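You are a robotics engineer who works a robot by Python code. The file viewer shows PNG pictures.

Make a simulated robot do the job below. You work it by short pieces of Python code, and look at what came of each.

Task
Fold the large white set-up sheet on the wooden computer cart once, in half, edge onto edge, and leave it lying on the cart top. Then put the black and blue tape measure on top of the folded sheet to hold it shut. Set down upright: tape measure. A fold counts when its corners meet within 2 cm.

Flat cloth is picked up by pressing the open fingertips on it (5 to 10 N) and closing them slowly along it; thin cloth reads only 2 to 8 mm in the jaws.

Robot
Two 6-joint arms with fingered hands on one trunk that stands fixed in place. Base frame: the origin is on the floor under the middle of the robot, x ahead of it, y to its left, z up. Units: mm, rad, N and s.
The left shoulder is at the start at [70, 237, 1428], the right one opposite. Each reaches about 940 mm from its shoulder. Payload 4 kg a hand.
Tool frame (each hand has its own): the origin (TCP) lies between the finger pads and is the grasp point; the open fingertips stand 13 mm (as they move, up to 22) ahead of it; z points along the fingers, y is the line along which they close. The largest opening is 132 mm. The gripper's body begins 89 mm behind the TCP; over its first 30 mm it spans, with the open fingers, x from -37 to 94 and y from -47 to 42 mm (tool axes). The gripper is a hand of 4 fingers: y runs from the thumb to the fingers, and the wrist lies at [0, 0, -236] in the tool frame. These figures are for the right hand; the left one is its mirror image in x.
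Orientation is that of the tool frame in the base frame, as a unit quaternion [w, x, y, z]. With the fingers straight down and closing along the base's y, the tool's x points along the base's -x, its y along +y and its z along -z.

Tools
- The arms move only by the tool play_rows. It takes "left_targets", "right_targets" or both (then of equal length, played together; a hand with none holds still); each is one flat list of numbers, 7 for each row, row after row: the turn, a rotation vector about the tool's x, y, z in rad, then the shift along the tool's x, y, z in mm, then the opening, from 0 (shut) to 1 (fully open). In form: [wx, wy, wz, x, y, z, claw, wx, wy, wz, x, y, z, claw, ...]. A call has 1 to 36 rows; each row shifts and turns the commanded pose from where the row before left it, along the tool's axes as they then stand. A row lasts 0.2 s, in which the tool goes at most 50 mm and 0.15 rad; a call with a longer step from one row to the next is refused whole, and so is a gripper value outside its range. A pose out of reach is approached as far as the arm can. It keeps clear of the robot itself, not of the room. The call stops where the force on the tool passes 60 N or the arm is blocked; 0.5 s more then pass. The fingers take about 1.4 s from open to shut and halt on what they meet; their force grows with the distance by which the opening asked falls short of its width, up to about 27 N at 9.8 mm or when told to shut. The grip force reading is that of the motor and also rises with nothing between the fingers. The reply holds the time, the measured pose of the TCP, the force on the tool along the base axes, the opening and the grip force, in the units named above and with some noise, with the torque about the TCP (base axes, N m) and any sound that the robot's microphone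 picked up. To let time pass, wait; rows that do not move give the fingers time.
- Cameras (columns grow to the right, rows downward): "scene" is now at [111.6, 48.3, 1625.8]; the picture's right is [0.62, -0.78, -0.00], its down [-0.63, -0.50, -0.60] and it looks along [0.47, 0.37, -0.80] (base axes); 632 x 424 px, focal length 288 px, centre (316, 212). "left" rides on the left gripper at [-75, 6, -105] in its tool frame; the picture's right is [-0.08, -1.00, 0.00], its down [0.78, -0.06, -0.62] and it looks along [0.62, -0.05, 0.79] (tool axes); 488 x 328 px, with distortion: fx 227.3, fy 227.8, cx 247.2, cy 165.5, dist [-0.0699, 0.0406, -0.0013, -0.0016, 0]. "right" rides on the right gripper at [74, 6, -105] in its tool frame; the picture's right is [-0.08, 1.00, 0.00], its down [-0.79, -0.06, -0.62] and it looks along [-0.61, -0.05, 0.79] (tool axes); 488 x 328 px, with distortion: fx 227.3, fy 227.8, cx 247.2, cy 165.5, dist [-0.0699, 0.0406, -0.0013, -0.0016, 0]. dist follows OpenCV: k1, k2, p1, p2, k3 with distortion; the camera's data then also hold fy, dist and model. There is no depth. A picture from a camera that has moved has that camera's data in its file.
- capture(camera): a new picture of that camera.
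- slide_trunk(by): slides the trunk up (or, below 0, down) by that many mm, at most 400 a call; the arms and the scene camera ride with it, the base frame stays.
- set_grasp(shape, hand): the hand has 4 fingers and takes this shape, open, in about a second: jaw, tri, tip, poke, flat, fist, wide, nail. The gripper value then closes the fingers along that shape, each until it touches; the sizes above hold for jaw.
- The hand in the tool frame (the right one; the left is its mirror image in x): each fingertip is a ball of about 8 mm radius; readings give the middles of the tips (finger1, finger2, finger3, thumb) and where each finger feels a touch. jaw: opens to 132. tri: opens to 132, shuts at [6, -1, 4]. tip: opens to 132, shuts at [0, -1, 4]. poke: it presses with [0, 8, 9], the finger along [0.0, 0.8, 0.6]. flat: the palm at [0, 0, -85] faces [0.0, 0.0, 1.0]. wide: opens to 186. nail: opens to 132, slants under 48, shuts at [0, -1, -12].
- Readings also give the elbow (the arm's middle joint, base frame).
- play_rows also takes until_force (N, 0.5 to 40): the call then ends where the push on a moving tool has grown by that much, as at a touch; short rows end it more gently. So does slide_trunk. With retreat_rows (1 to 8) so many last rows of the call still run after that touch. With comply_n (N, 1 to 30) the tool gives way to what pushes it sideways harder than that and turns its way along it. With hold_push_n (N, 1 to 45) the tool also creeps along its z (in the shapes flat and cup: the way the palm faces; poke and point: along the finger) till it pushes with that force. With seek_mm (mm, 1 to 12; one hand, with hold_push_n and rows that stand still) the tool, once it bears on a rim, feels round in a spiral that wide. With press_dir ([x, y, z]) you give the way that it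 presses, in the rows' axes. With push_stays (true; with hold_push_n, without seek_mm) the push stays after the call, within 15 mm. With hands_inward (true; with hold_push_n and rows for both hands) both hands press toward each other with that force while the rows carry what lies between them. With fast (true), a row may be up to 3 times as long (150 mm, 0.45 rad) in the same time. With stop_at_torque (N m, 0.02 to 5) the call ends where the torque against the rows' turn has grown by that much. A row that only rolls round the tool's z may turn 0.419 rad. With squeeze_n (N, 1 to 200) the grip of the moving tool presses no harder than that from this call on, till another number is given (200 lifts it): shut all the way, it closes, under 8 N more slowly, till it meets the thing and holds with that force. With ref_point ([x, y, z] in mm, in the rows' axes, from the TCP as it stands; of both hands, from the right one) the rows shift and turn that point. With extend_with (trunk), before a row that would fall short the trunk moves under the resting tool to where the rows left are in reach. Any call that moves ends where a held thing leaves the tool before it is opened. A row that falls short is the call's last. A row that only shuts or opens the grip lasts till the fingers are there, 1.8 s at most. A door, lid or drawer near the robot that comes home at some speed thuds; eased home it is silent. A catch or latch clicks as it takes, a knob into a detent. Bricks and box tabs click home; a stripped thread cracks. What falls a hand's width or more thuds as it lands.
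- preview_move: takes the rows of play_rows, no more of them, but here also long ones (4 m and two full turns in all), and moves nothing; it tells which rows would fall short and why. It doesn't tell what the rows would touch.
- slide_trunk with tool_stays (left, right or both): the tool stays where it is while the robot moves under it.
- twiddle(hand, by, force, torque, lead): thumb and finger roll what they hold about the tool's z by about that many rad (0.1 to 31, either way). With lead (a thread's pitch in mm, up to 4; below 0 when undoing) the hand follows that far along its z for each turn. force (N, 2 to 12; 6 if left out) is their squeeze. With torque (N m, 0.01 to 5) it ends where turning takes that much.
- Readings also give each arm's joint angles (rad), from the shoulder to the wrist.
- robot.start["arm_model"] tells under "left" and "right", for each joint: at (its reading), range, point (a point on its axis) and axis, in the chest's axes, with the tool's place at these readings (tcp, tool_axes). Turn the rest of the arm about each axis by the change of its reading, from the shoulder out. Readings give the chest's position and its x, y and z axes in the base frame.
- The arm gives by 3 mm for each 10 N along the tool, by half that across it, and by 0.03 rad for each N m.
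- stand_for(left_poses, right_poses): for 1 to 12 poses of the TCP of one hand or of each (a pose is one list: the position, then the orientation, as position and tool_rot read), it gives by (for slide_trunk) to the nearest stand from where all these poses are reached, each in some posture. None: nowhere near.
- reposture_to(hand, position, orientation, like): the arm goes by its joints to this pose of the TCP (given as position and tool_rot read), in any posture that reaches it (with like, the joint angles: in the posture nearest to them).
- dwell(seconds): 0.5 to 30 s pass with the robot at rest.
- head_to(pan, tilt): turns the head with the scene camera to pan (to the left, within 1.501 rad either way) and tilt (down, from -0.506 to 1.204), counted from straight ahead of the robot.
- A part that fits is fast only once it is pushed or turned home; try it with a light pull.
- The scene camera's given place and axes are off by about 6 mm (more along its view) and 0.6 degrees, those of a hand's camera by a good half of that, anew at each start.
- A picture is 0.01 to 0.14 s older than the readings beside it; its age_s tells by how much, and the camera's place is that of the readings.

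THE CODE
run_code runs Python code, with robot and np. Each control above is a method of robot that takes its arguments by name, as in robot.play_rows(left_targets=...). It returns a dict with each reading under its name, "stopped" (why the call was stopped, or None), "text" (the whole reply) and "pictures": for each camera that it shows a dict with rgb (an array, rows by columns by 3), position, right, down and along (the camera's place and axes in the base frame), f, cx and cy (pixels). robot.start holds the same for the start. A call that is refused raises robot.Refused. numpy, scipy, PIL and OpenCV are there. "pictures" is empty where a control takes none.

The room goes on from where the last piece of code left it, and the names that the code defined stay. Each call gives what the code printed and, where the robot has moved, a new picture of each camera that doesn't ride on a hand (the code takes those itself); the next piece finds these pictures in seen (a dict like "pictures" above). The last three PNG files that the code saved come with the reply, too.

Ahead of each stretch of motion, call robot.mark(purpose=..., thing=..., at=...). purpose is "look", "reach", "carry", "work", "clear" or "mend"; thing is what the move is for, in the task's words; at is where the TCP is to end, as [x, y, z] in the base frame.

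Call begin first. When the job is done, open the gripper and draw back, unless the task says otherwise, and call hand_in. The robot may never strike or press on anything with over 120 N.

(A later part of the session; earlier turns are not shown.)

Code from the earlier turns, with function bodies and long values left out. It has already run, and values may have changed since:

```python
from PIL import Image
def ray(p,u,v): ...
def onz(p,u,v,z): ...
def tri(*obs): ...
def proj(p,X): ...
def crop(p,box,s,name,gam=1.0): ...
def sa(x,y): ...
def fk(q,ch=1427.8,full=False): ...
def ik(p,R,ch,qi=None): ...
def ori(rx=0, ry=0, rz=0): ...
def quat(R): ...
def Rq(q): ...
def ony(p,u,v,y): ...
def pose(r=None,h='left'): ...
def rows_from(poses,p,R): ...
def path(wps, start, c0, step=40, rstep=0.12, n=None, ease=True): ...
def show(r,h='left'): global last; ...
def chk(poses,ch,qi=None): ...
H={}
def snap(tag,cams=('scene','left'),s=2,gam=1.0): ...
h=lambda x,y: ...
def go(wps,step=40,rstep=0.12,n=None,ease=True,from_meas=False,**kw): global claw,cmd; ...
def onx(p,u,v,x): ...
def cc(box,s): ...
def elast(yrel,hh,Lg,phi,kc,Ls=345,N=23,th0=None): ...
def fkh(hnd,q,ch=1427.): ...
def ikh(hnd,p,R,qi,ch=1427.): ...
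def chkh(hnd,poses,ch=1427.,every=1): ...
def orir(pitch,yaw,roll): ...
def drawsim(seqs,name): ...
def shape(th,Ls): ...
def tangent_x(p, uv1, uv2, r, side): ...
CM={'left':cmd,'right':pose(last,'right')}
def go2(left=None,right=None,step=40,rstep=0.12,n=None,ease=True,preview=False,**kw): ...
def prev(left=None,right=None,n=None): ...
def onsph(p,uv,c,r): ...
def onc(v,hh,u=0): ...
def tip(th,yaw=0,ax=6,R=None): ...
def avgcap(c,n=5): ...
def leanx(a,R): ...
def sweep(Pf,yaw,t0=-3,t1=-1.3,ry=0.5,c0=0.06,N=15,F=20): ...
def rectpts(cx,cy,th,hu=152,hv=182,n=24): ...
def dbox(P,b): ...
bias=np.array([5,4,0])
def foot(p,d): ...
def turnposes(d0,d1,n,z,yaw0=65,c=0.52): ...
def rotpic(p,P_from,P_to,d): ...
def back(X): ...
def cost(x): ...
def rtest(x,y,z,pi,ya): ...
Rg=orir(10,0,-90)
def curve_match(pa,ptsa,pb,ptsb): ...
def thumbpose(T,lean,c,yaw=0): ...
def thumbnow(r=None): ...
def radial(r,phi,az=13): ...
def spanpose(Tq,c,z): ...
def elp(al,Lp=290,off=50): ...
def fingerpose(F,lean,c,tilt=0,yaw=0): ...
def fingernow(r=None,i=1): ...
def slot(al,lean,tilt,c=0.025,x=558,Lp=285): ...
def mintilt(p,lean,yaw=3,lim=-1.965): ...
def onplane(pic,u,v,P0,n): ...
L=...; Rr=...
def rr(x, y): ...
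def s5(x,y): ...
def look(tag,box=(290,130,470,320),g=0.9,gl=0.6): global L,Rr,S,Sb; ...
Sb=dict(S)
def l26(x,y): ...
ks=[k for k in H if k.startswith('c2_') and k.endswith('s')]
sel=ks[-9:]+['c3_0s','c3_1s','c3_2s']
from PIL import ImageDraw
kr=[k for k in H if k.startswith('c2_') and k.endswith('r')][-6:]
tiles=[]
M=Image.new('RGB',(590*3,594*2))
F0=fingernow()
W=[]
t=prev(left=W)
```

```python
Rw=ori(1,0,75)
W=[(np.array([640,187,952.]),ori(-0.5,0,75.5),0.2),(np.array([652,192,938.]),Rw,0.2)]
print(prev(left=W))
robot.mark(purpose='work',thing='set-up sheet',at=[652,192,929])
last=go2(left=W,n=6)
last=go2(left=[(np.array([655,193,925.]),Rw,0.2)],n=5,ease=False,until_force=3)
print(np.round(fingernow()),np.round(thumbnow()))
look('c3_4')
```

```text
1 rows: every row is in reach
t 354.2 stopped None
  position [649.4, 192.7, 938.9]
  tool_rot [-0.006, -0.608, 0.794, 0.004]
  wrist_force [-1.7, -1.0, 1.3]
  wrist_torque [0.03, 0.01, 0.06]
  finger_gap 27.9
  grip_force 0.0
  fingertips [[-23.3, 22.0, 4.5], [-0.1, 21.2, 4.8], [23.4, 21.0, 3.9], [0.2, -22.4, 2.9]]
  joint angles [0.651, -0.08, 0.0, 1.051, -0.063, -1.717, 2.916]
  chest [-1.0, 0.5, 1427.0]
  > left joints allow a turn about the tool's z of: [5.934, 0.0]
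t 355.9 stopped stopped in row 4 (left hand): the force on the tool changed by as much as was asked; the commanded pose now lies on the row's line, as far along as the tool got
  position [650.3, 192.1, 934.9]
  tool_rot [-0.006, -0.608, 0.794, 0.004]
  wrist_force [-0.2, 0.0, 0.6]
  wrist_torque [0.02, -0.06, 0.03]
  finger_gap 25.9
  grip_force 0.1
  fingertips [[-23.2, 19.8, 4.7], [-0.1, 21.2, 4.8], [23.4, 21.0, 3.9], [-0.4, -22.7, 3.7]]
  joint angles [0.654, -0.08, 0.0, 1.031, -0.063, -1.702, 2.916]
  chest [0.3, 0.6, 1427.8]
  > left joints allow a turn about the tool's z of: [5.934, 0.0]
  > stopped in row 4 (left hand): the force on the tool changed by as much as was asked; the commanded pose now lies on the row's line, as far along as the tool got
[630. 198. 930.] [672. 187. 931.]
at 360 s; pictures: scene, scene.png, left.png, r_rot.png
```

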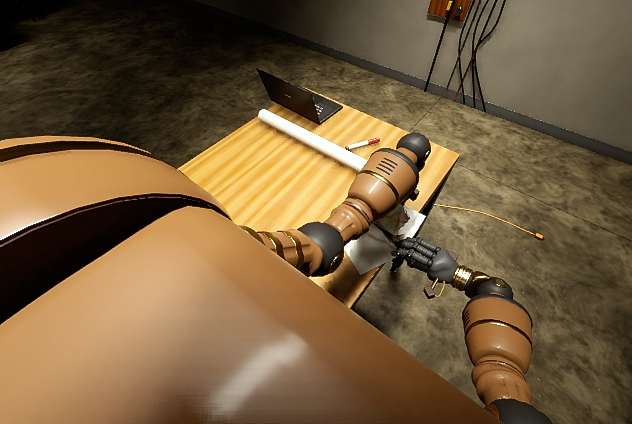

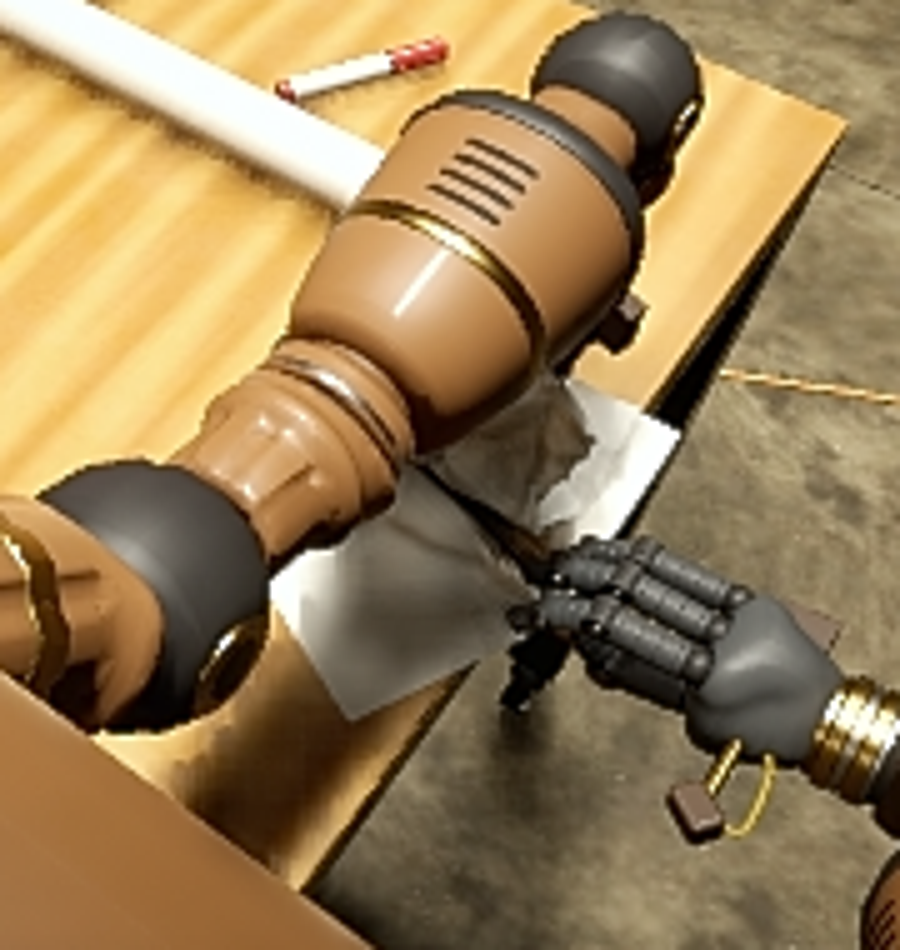

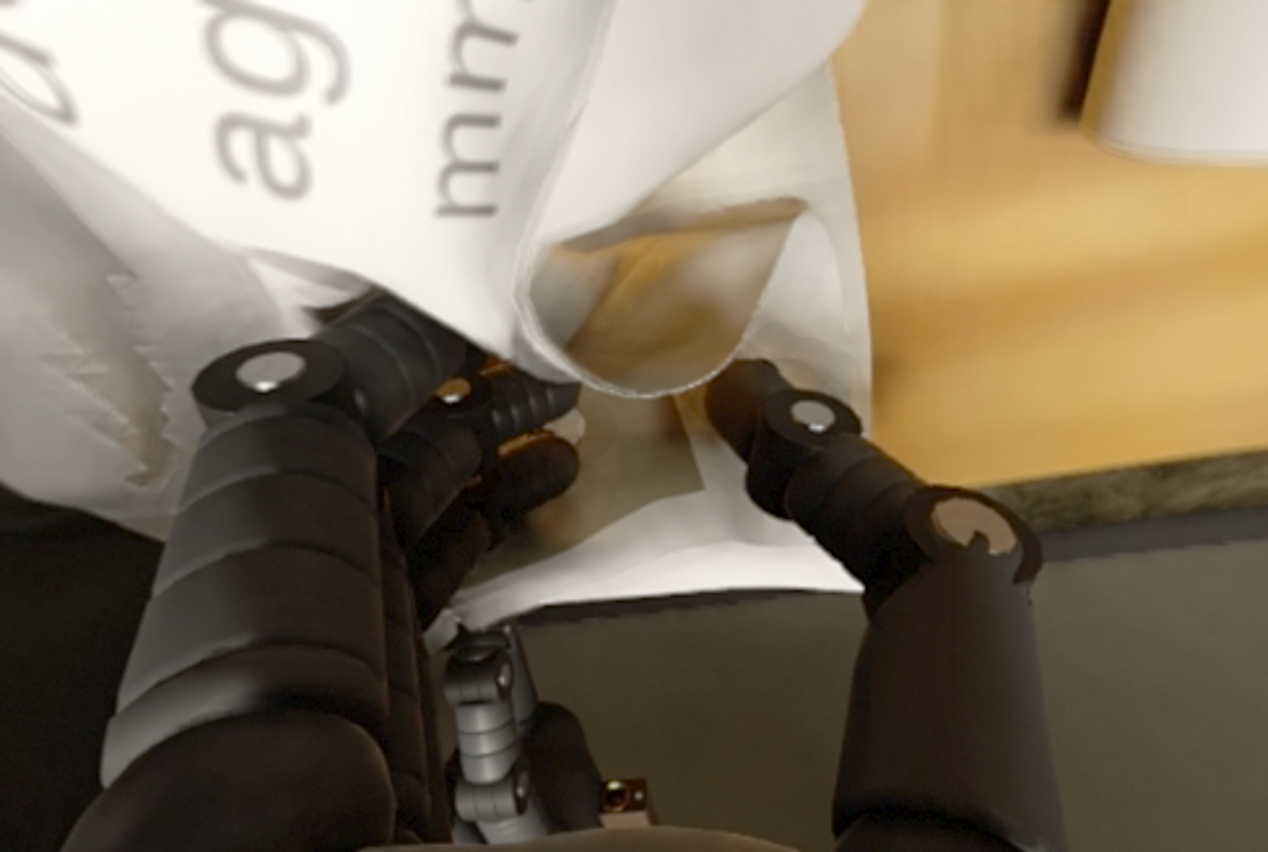

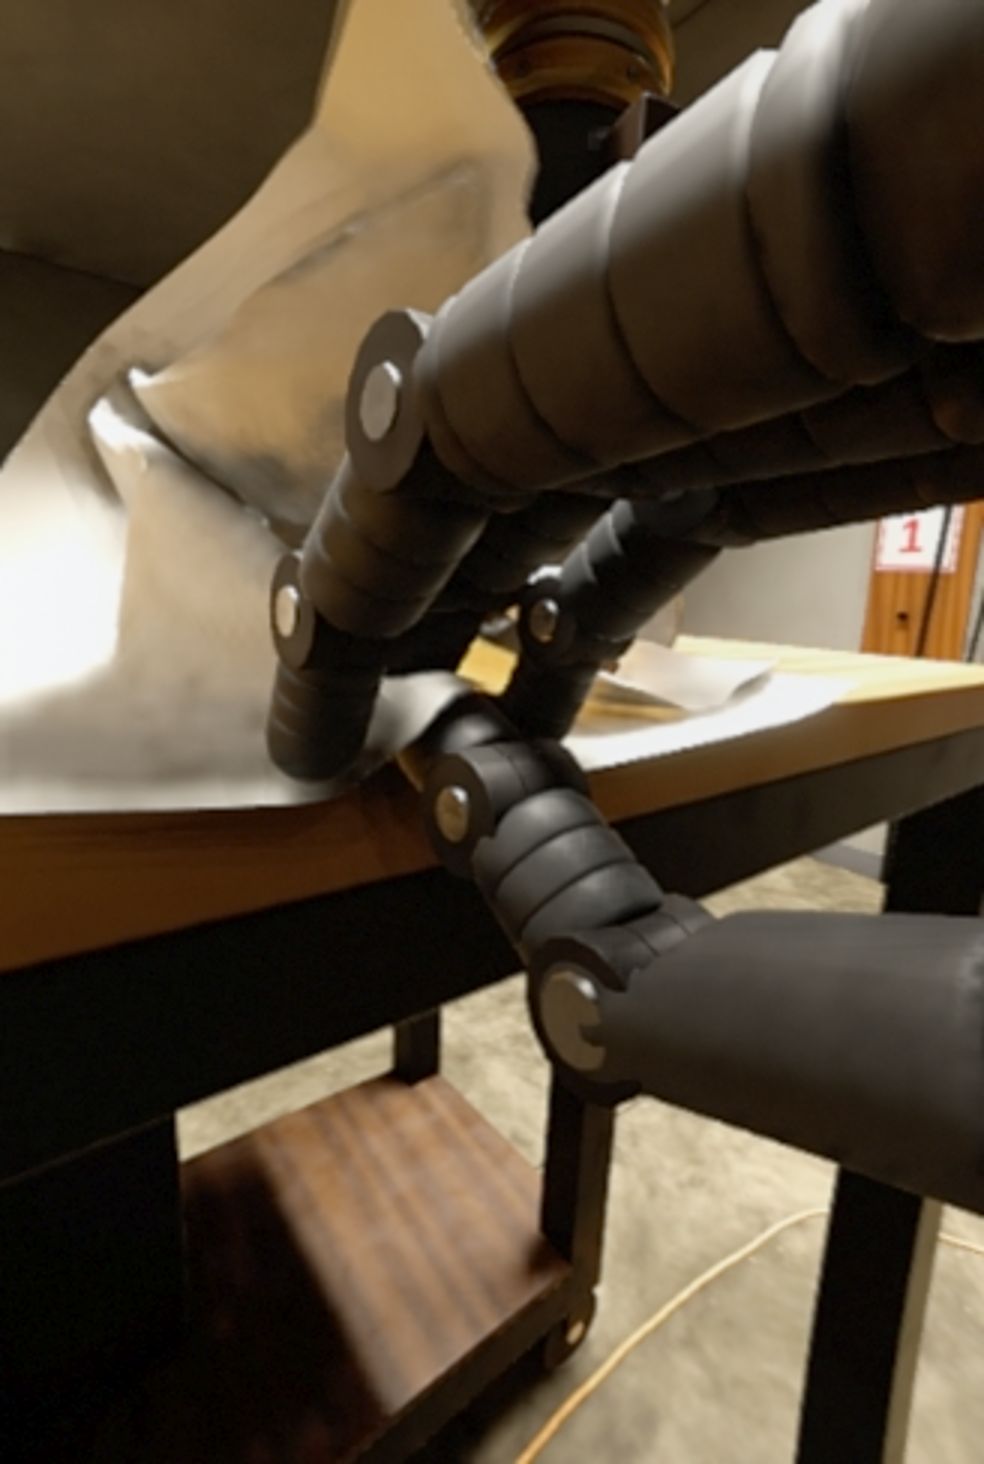

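```python
T0=thumbnow();print(np.round(T0,1))
T=np.array([T0[0],T0[1],924.5])
robot.mark(purpose='work',thing='set-up sheet',at=[600,206,945])
W=[thumbpose(T+[0,0,1.5],7,0.2,75)]
last=go2(left=W,n=5,ease=False,until_force=6)
T=thumbnow();print('thumb',np.round(T,1),'finger',np.round(fingernow(),1))
W=[thumbpose(T,7+4*min(1,s*2),0.2+0.8*s,75) for s in (0.25,0.5,0.75,1.0)]
t=prev(left=W);print(t)
if 'every row is in reach' in t:
    last=go2(left=W,n=14,hold_push_n=9)
    print(np.round(fingernow()),np.round(thumbnow()))
    look('c3_5')
```

```text
[672.3 186.6 930.9]
t 362.3 stopped None
  position [652.7, 192.3, 934.0]
  tool_rot [-0.038, -0.606, 0.793, 0.047]
  wrist_force [-0.6, -0.4, 1.9]
  wrist_torque [0.02, -0.05, 0.03]
  finger_gap 26.6
  grip_force 0.1
  fingertips [[-22.9, 21.1, 4.4], [-0.1, 21.2, 4.8], [23.4, 21.0, 3.9], [-0.4, -22.7, 3.7]]
  joint angles [0.759, -0.084, 0.0, 0.838, -0.08, -1.717, 2.932]
  chest [0.2, 0.3, 1427.8]
  > left joints allow a turn about the tool's z of: [5.934, 0.0]
thumb [674.1 186.9 927.6] finger [631.9 198.1 931.8]
2 rows: every row is in reach
t 366.2 stopped None
  position [604.9, 206.7, 940.3]
  tool_rot [-0.054, -0.605, 0.791, 0.069]
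  wrist_force [1.0, -2.2, 9.4]
  wrist_torque [-0.2, -0.47, -0.1]
  finger_gap 131.9
  grip_force 0.1
  fingertips [[-22.9, 80.2, 4.0], [-0.2, 78.6, 4.7], [22.8, 84.2, 1.5], [0.4, -76.0, 3.5]]
  joint angles [0.62, -0.077, 0.0, 1.094, -0.103, -1.887, 2.902]
  chest [-1.0, -1.2, 1425.8]
  > left_touch: [-, -, -, [-0.4, -77.8, 12.3]]
  > left joints allow a turn about the tool's z of: [5.76, 0.0]
[529. 227. 949.] [676. 187. 924.]
at 366 s; pictures: scene, scene.png, left.png, r_rot.png
```

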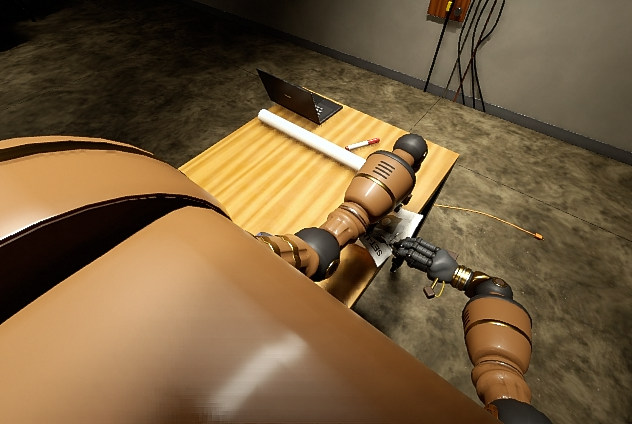

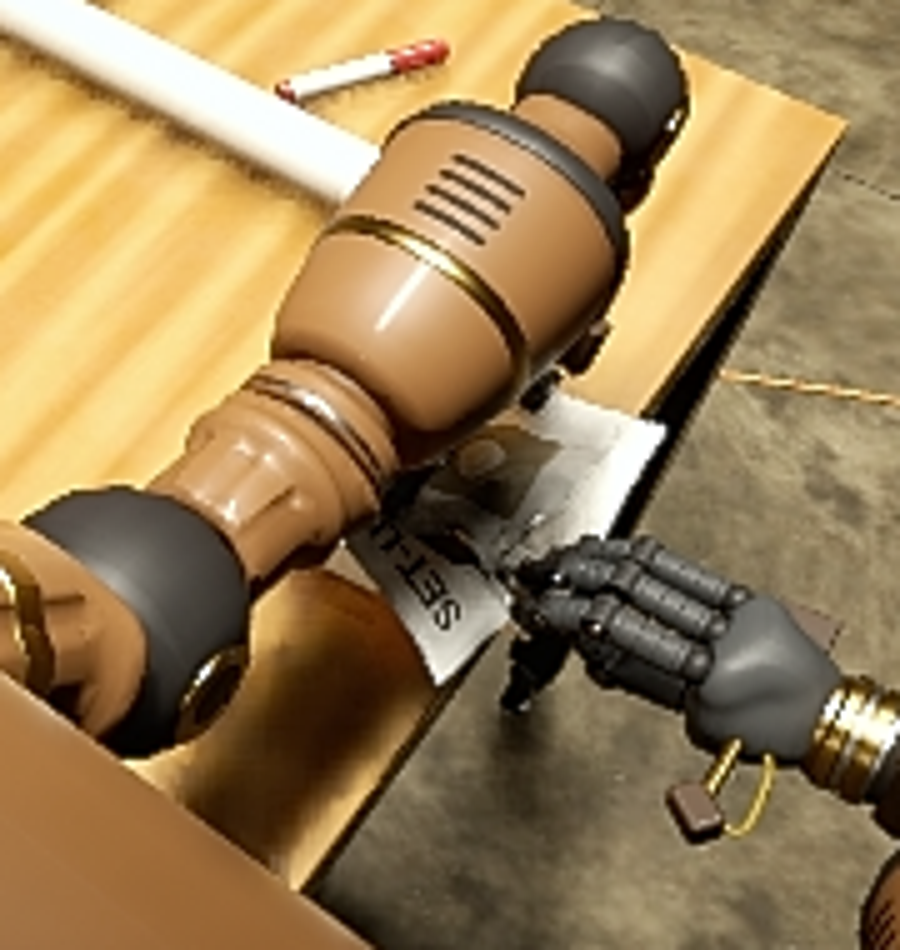

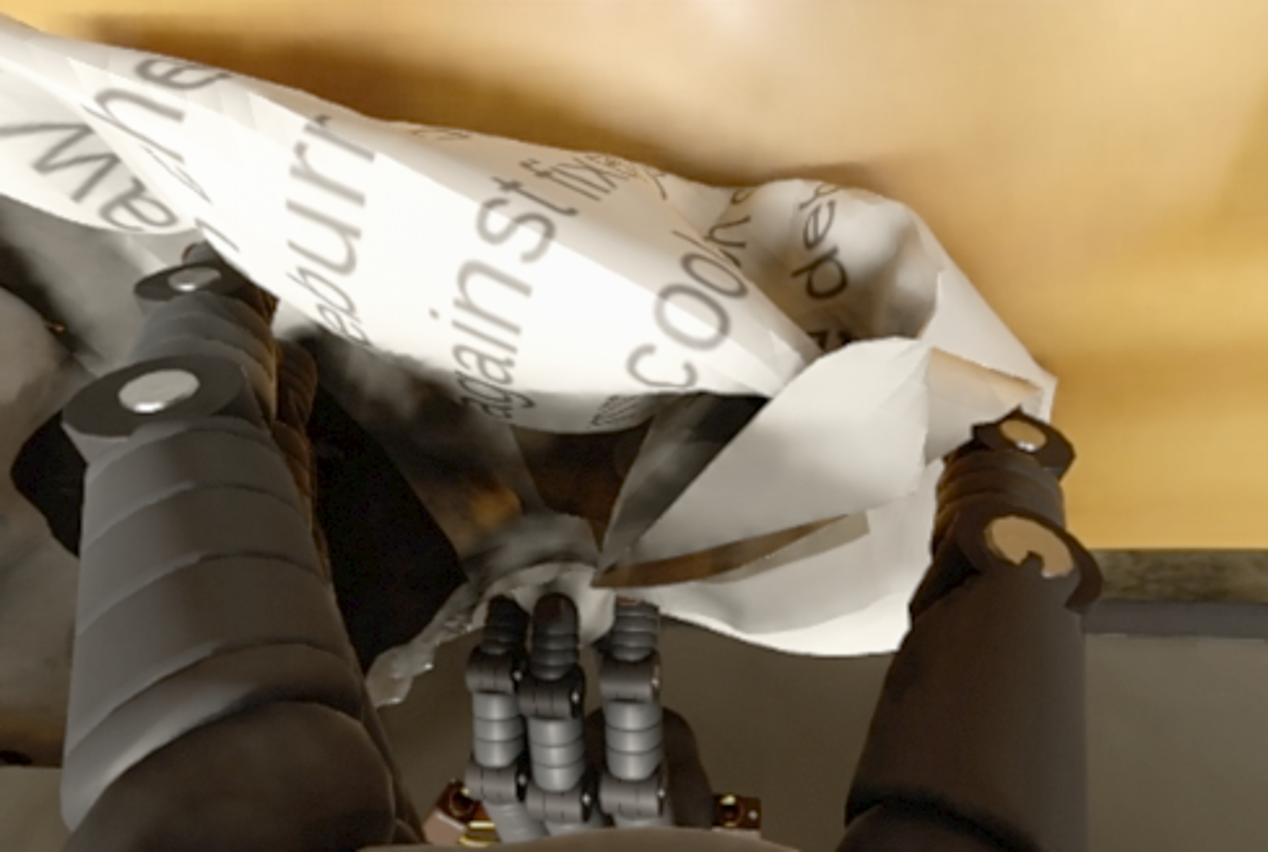

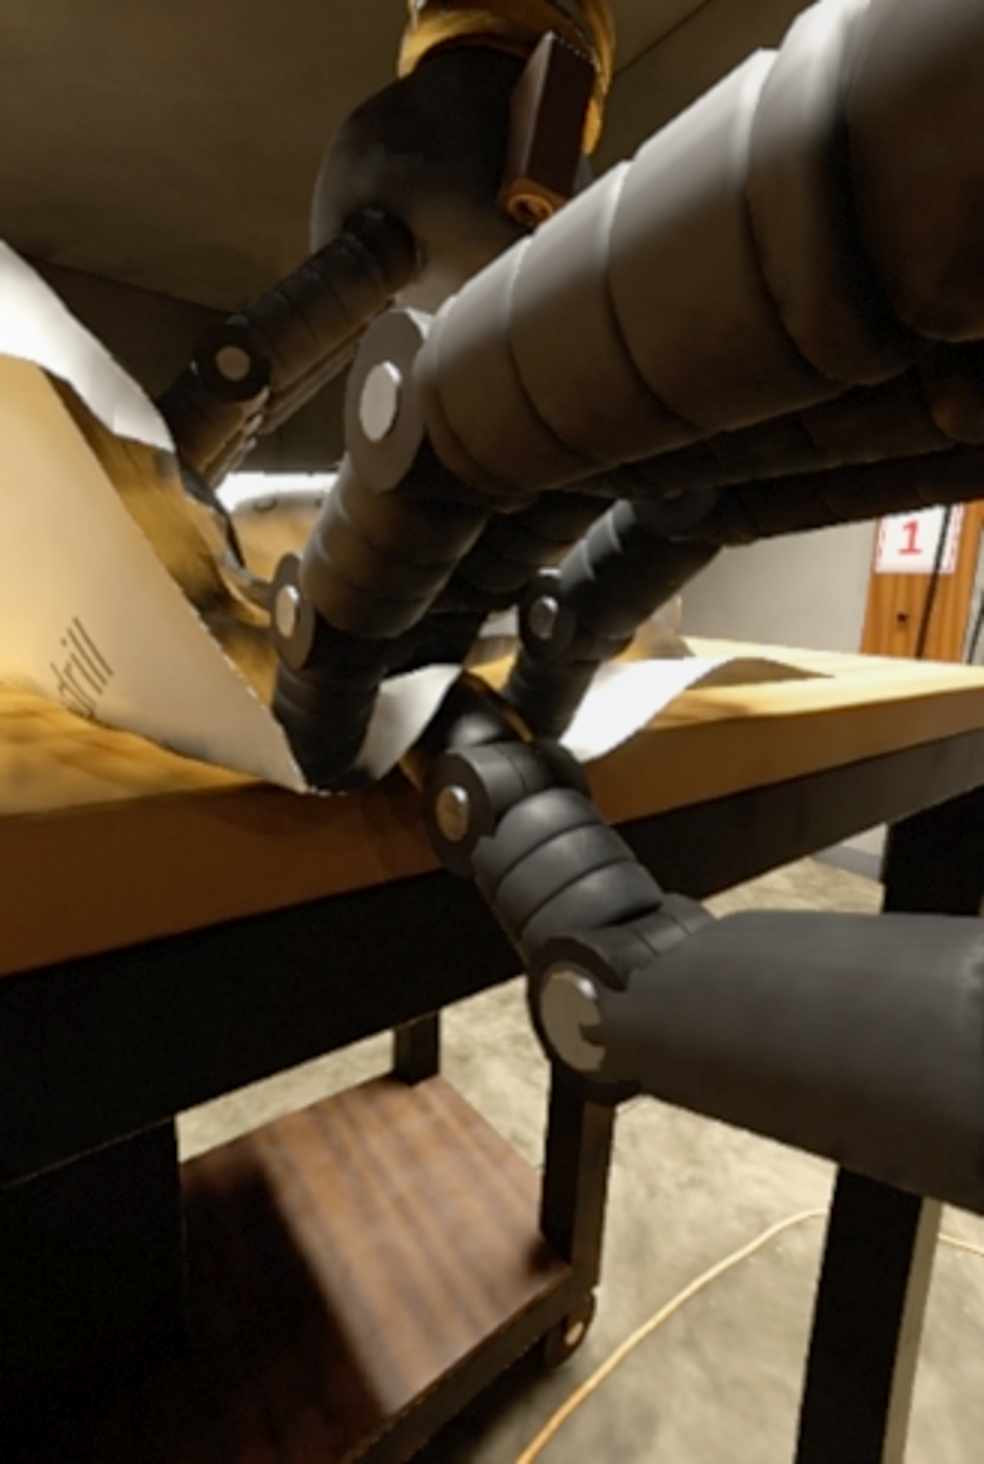

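```python
S=avgcap('scene',10);Sb=dict(S);Sb['position']=S['position']-bias
crop(S,(340,195,440,285),11,'scene.png',0.7)
crop(L,(0,0,488,328),3.2,'left.png',0.9)
print(np.round(L['position']))
print('Bfar',tri((Sb,*s5(666,424)),(Rr,*rr(835,678))))
print('Anear ray',[np.round(onz(Sb,*s5(437,686),z)).tolist() for z in (916,950,980,1010,1040)])
for nm,(x,y) in dict(b1=(0,357),b2=(150,555),t1=(0,240),t2=(170,445),low=(0,685)).items():
    o,d=ray(Rr,*rr(x,y));print(nm,[np.round(o+d*(yy-o[1])/d[1]).tolist() for yy in (110,130,150,180,220)])
for nm,(x,y) in dict(l0=(5,18),l1=(390,120),l2=(700,183),l3=(880,195),l4=(1055,380),l5=(820,350),l6=(930,345),l7=(595,585),l8=(560,432)).items():
    o,d=ray(L,*l26(x,y));print(nm,[np.round(o+d*(z-o[2])/d[2]).tolist() for z in (916,940,960,980)])
```

```text
[ 637.  274. 1043.]
Bfar (array([709.69, 114.2 , 931.04]), [np.float64(0.9136382563084109), np.float64(0.9136382563084194)])
Anear ray [[483.0, 133.0, 916.0], [465.0, 129.0, 950.0], [449.0, 125.0, 980.0], [433.0, 121.0, 1010.0], [417.0, 118.0, 1040.0]]
b1 [[492.0, 110.0, 976.0], [493.0, 130.0, 981.0], [494.0, 150.0, 986.0], [496.0, 180.0, 993.0], [498.0, 220.0, 1003.0]]
b2 [[506.0, 110.0, 955.0], [510.0, 130.0, 956.0], [514.0, 150.0, 957.0], [521.0, 180.0, 958.0], [529.0, 220.0, 959.0]]
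t1 [[493.0, 110.0, 988.0], [494.0, 130.0, 995.0], [495.0, 150.0, 1003.0], [497.0, 180.0, 1014.0], [500.0, 220.0, 1029.0]]
t2 [[509.0, 110.0, 969.0], [514.0, 130.0, 973.0], [518.0, 150.0, 977.0], [525.0, 180.0, 982.0], [535.0, 220.0, 989.0]]
low [[489.0, 110.0, 939.0], [490.0, 130.0, 937.0], [490.0, 150.0, 934.0], [491.0, 180.0, 930.0], [492.0, 220.0, 925.0]]
l0 [[479.0, 297.0, 916.0], [509.0, 293.0, 940.0], [534.0, 289.0, 960.0], [558.0, 286.0, 980.0]]
l1 [[557.0, 267.0, 916.0], [572.0, 268.0, 940.0], [585.0, 270.0, 960.0], [597.0, 271.0, 980.0]]
l2 [[620.0, 245.0, 916.0], [624.0, 250.0, 940.0], [626.0, 255.0, 960.0], [629.0, 260.0, 980.0]]
l3 [[656.0, 238.0, 916.0], [652.0, 244.0, 940.0], [649.0, 250.0, 960.0], [646.0, 256.0, 980.0]]
l4 [[696.0, 191.0, 916.0], [685.0, 207.0, 940.0], [676.0, 220.0, 960.0], [666.0, 233.0, 980.0]]
l5 [[644.0, 203.0, 916.0], [642.0, 217.0, 940.0], [641.0, 228.0, 960.0], [640.0, 239.0, 980.0]]
l6 [[668.0, 203.0, 916.0], [662.0, 216.0, 940.0], [657.0, 228.0, 960.0], [652.0, 239.0, 980.0]]
l7 [[567.0, 116.0, 916.0], [580.0, 146.0, 940.0], [591.0, 171.0, 960.0], [602.0, 196.0, 980.0]]
l8 [[572.0, 183.0, 916.0], [585.0, 200.0, 940.0], [595.0, 215.0, 960.0], [605.0, 229.0, 980.0]]
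at 366 s; pictures: scene.png, left.png
```

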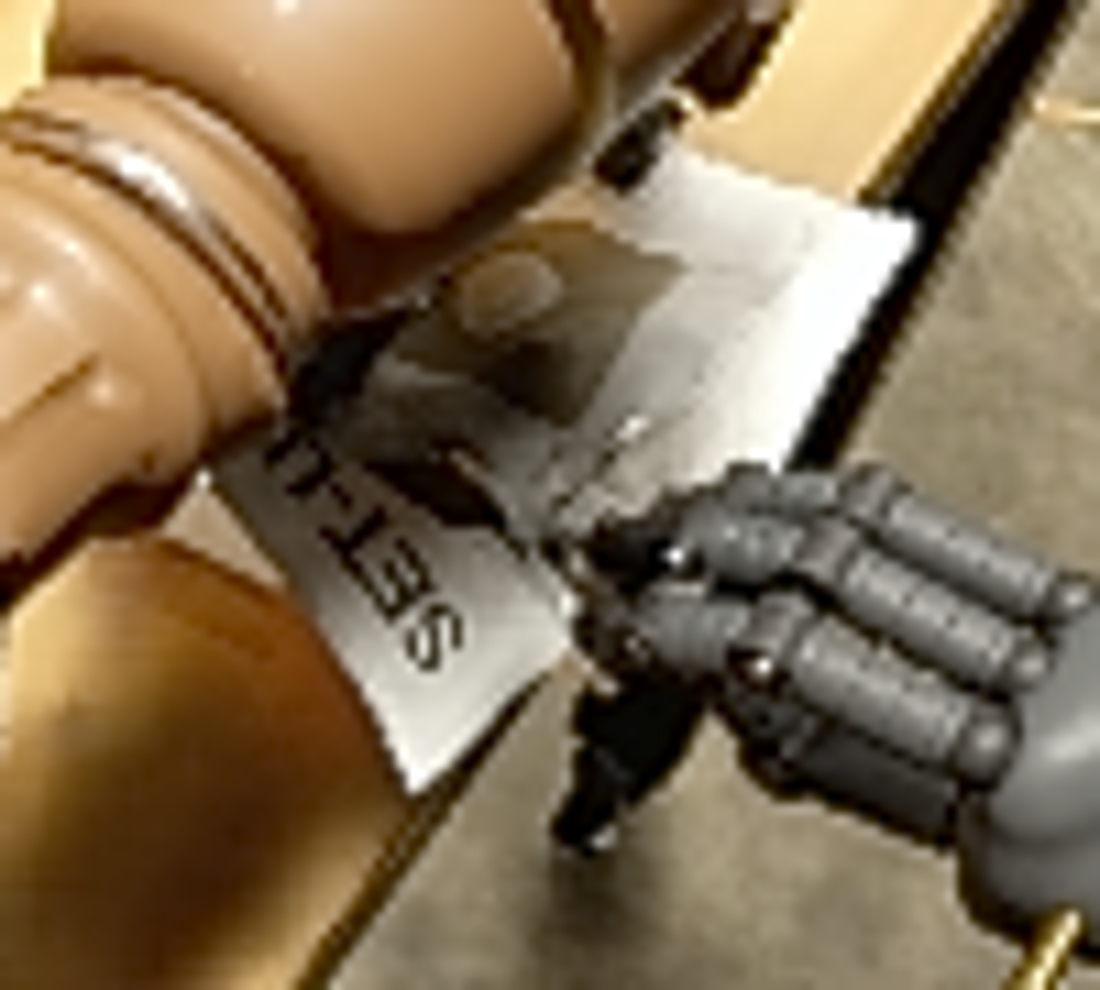

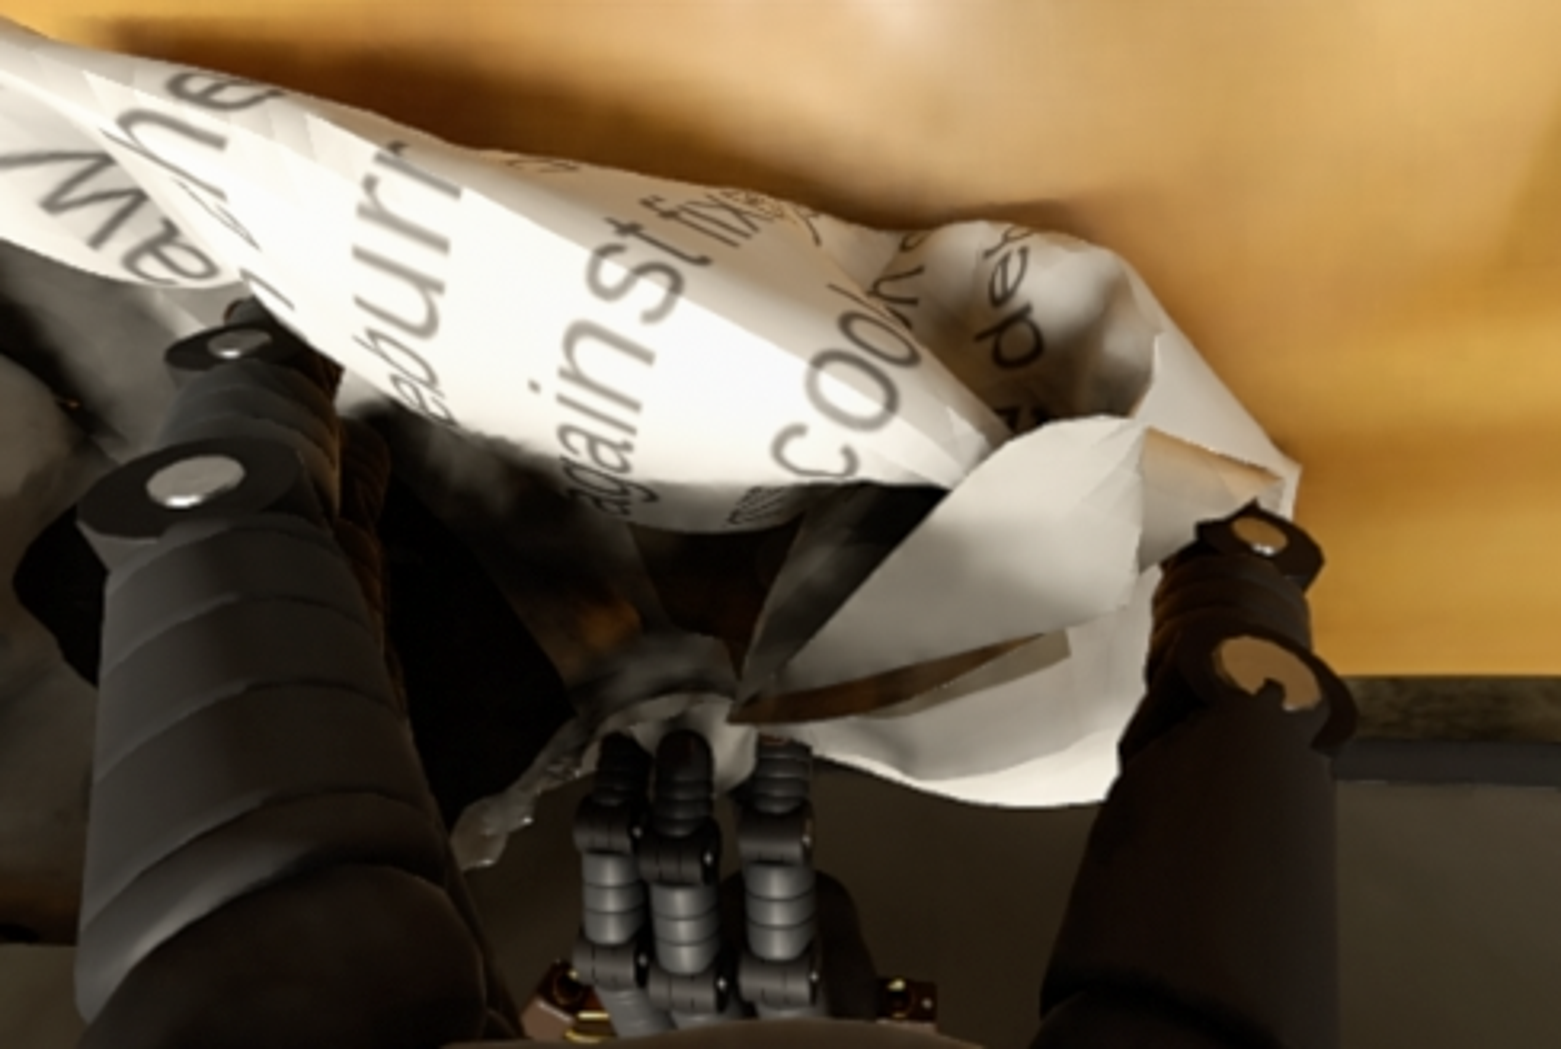

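```python
Wr=[(np.array([561,103,926.]),Rg,0.18),(np.array([555,50,930.]),Rg,0.3)]
t=prev(right=Wr,n=8);print(t)
robot.mark(purpose='clear',thing='set-up sheet',at=[555,50,930])
last=go2(right=Wr[:1],n=3,ease=False)
last=go2(right=Wr[1:],n=5)
print(last['left_wrist_force'],np.round(thumbnow()))
look('c3_6')
```

```text
8 rows: every row is in reach
t 369.0 stopped None
  position [559.8, 114.5, 929.3]
  tool_rot [0.001, 0.001, 0.765, 0.644]
  wrist_force [0.4, 0.0, 0.0]
  wrist_torque [0.0, 0.0, 0.0]
  finger_gap 22.4
  grip_force 0.0
  fingertips [[23.2, 19.8, 5.6], [-0.4, 20.2, 5.5], [-23.1, 19.3, 5.3], [-0.2, -21.1, 4.1]]
  joint angles [0.48, -0.185, 0.0, 0.684, 1.292, -1.361, -1.941]
  chest [-1.4, -1.0, 1425.8]
  > left_touch: [-, -, -, [0.0, -78.3, 12.5]]
  > right joints allow a turn about the tool's z of: [4.887, -1.047]
t 370.8 stopped None
  position [553.5, 61.1, 932.8]
  tool_rot [0.001, 0.001, 0.765, 0.644]
  wrist_force [0.6, 0.3, -0.3]
  wrist_torque [0.02, -0.01, 0.02]
  finger_gap 37.0
  grip_force 0.1
  fingertips [[23.4, 28.2, 6.0], [0.4, 28.0, 4.9], [-23.4, 27.7, 6.1], [0.2, -28.5, 4.0]]
  joint angles [0.412, -0.106, 0.0, 0.824, 1.33, -1.443, -1.885]
  chest [-1.1, -1.3, 1425.9]
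  > left_touch: [-, -, -, [0.2, -76.5, 12.2]]
  > right joints allow a turn about the tool's z of: [4.887, -1.047]
[-0.5, 0.0, 10.4] [677. 188. 924.]
at 371 s; pictures: scene, scene.png, left.png, r_rot.png
```

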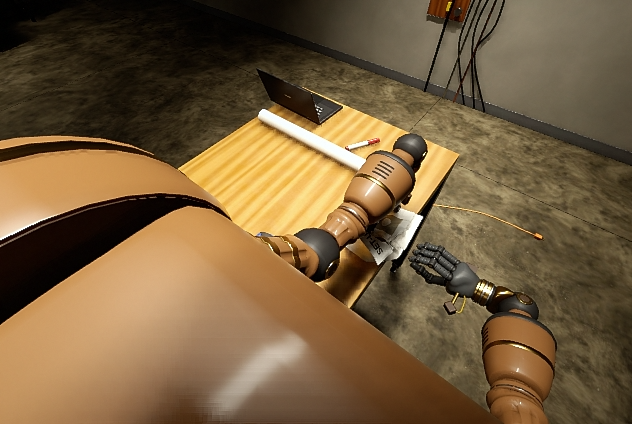

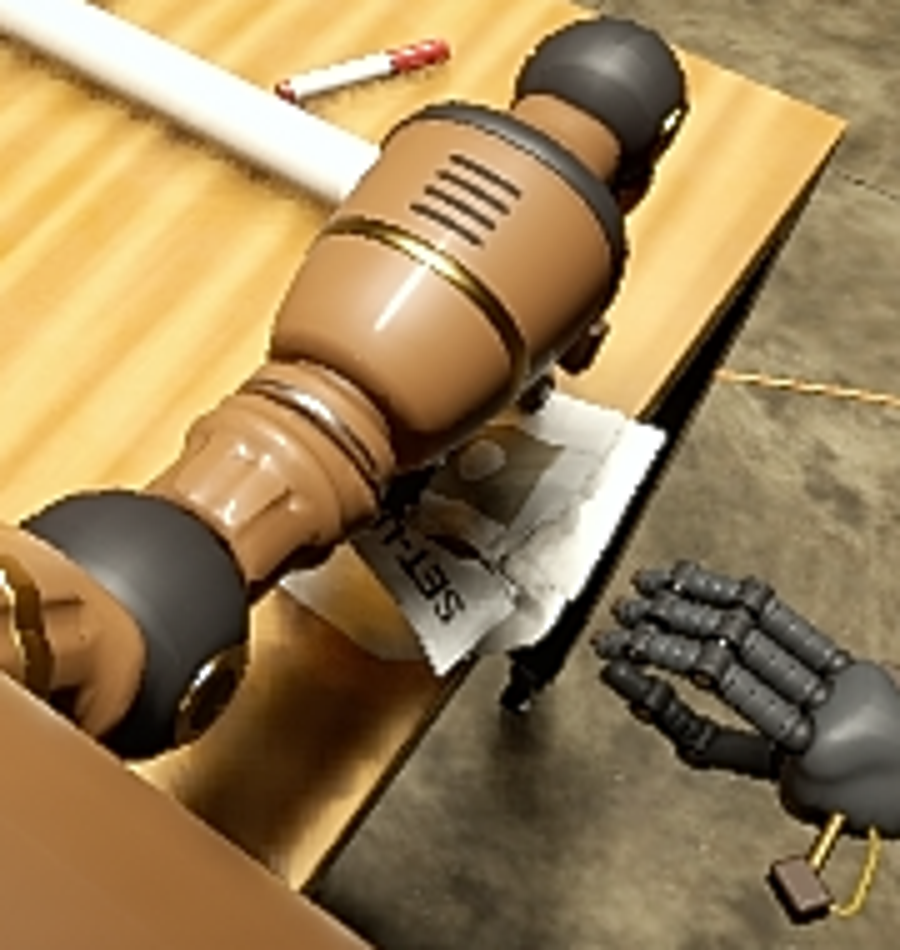

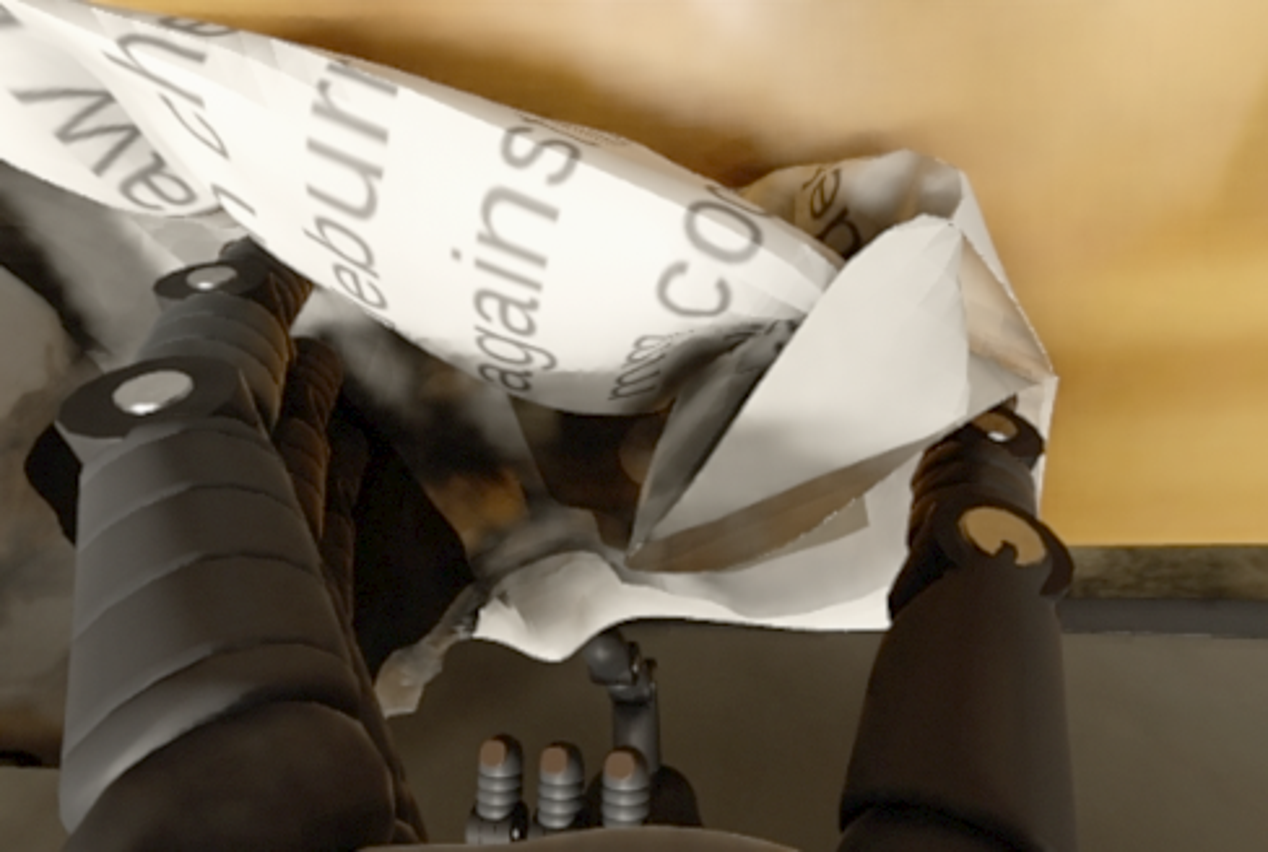

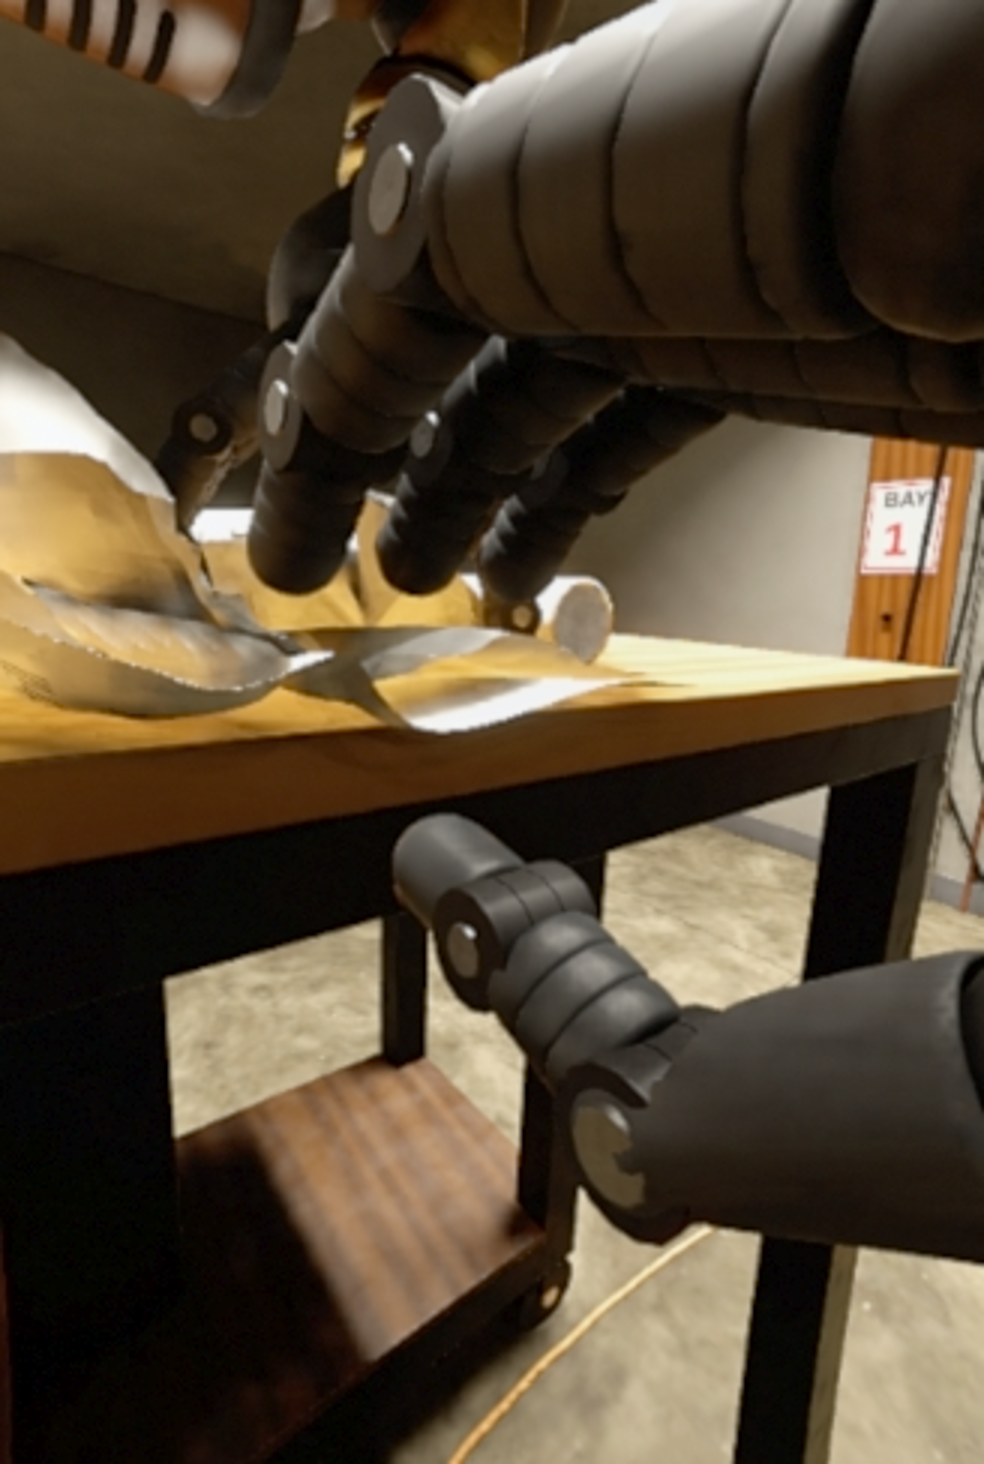

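```python
S=avgcap('scene',8);Sb=dict(S);Sb['position']=S['position']-bias
crop(S,(340,195,440,285),11,'before.png',0.9)
p,R=pose(last,'left');print(np.round(p,1),np.round(CM['left'][0],1))
robot.mark(purpose='work',thing='set-up sheet',at=[float(p[0]+3),float(p[1]-26),float(p[2])])
CM['left']=(p,R)
last=go2(left=[(p,R,1.0)],n=4,ease=False,hold_push_n=2.5)
p,R=pose(last,'left')
last=go2(left=[(p+[3,-26,0],R,1.0)],n=8,hold_push_n=2.5)
print(np.round(fingernow()),np.round(thumbnow()))
look('c3_7')
crop(S,(340,195,440,285),11,'scene.png',0.9)
```

```text
[604.8 206.8 940.7] [604.9 206.7 940.3]
t 372.3 stopped None
  position [605.0, 204.6, 942.8]
  tool_rot [-0.057, -0.605, 0.791, 0.073]
  wrist_force [0.5, 0.8, 3.3]
  wrist_torque [-0.04, -0.24, -0.01]
  finger_gap 130.6
  grip_force 0.0
  fingertips [[-22.8, 74.0, 5.1], [0.0, 73.6, 4.9], [23.8, 74.8, 5.2], [-0.9, -73.2, 3.4]]
  joint angles [0.628, -0.077, 0.0, 1.086, -0.106, -1.895, 2.902]
  chest [0.3, -0.6, 1426.2]
  > left joints allow a turn about the tool's z of: [5.76, 0.0]
t 374.2 stopped None
  position [607.5, 180.7, 941.4]
  tool_rot [-0.057, -0.605, 0.791, 0.075]
  wrist_force [1.0, 0.7, 2.8]
  wrist_torque [-0.01, -0.2, 0.07]
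  finger_gap 131.0
  grip_force 0.2
  fingertips [[-22.8, 74.0, 5.1], [0.0, 73.6, 4.9], [23.8, 74.8, 5.2], [-0.4, -75.3, 3.9]]
  joint angles [0.642, -0.122, 0.0, 1.054, -0.138, -1.885, 2.93]
  chest [0.4, -0.3, 1426.2]
  > left joints allow a turn about the tool's z of: [5.934, 0.0]
[537. 200. 950.] [678. 162. 923.]
at 374 s; pictures: scene, left.png, r_rot.png, scene.png
```

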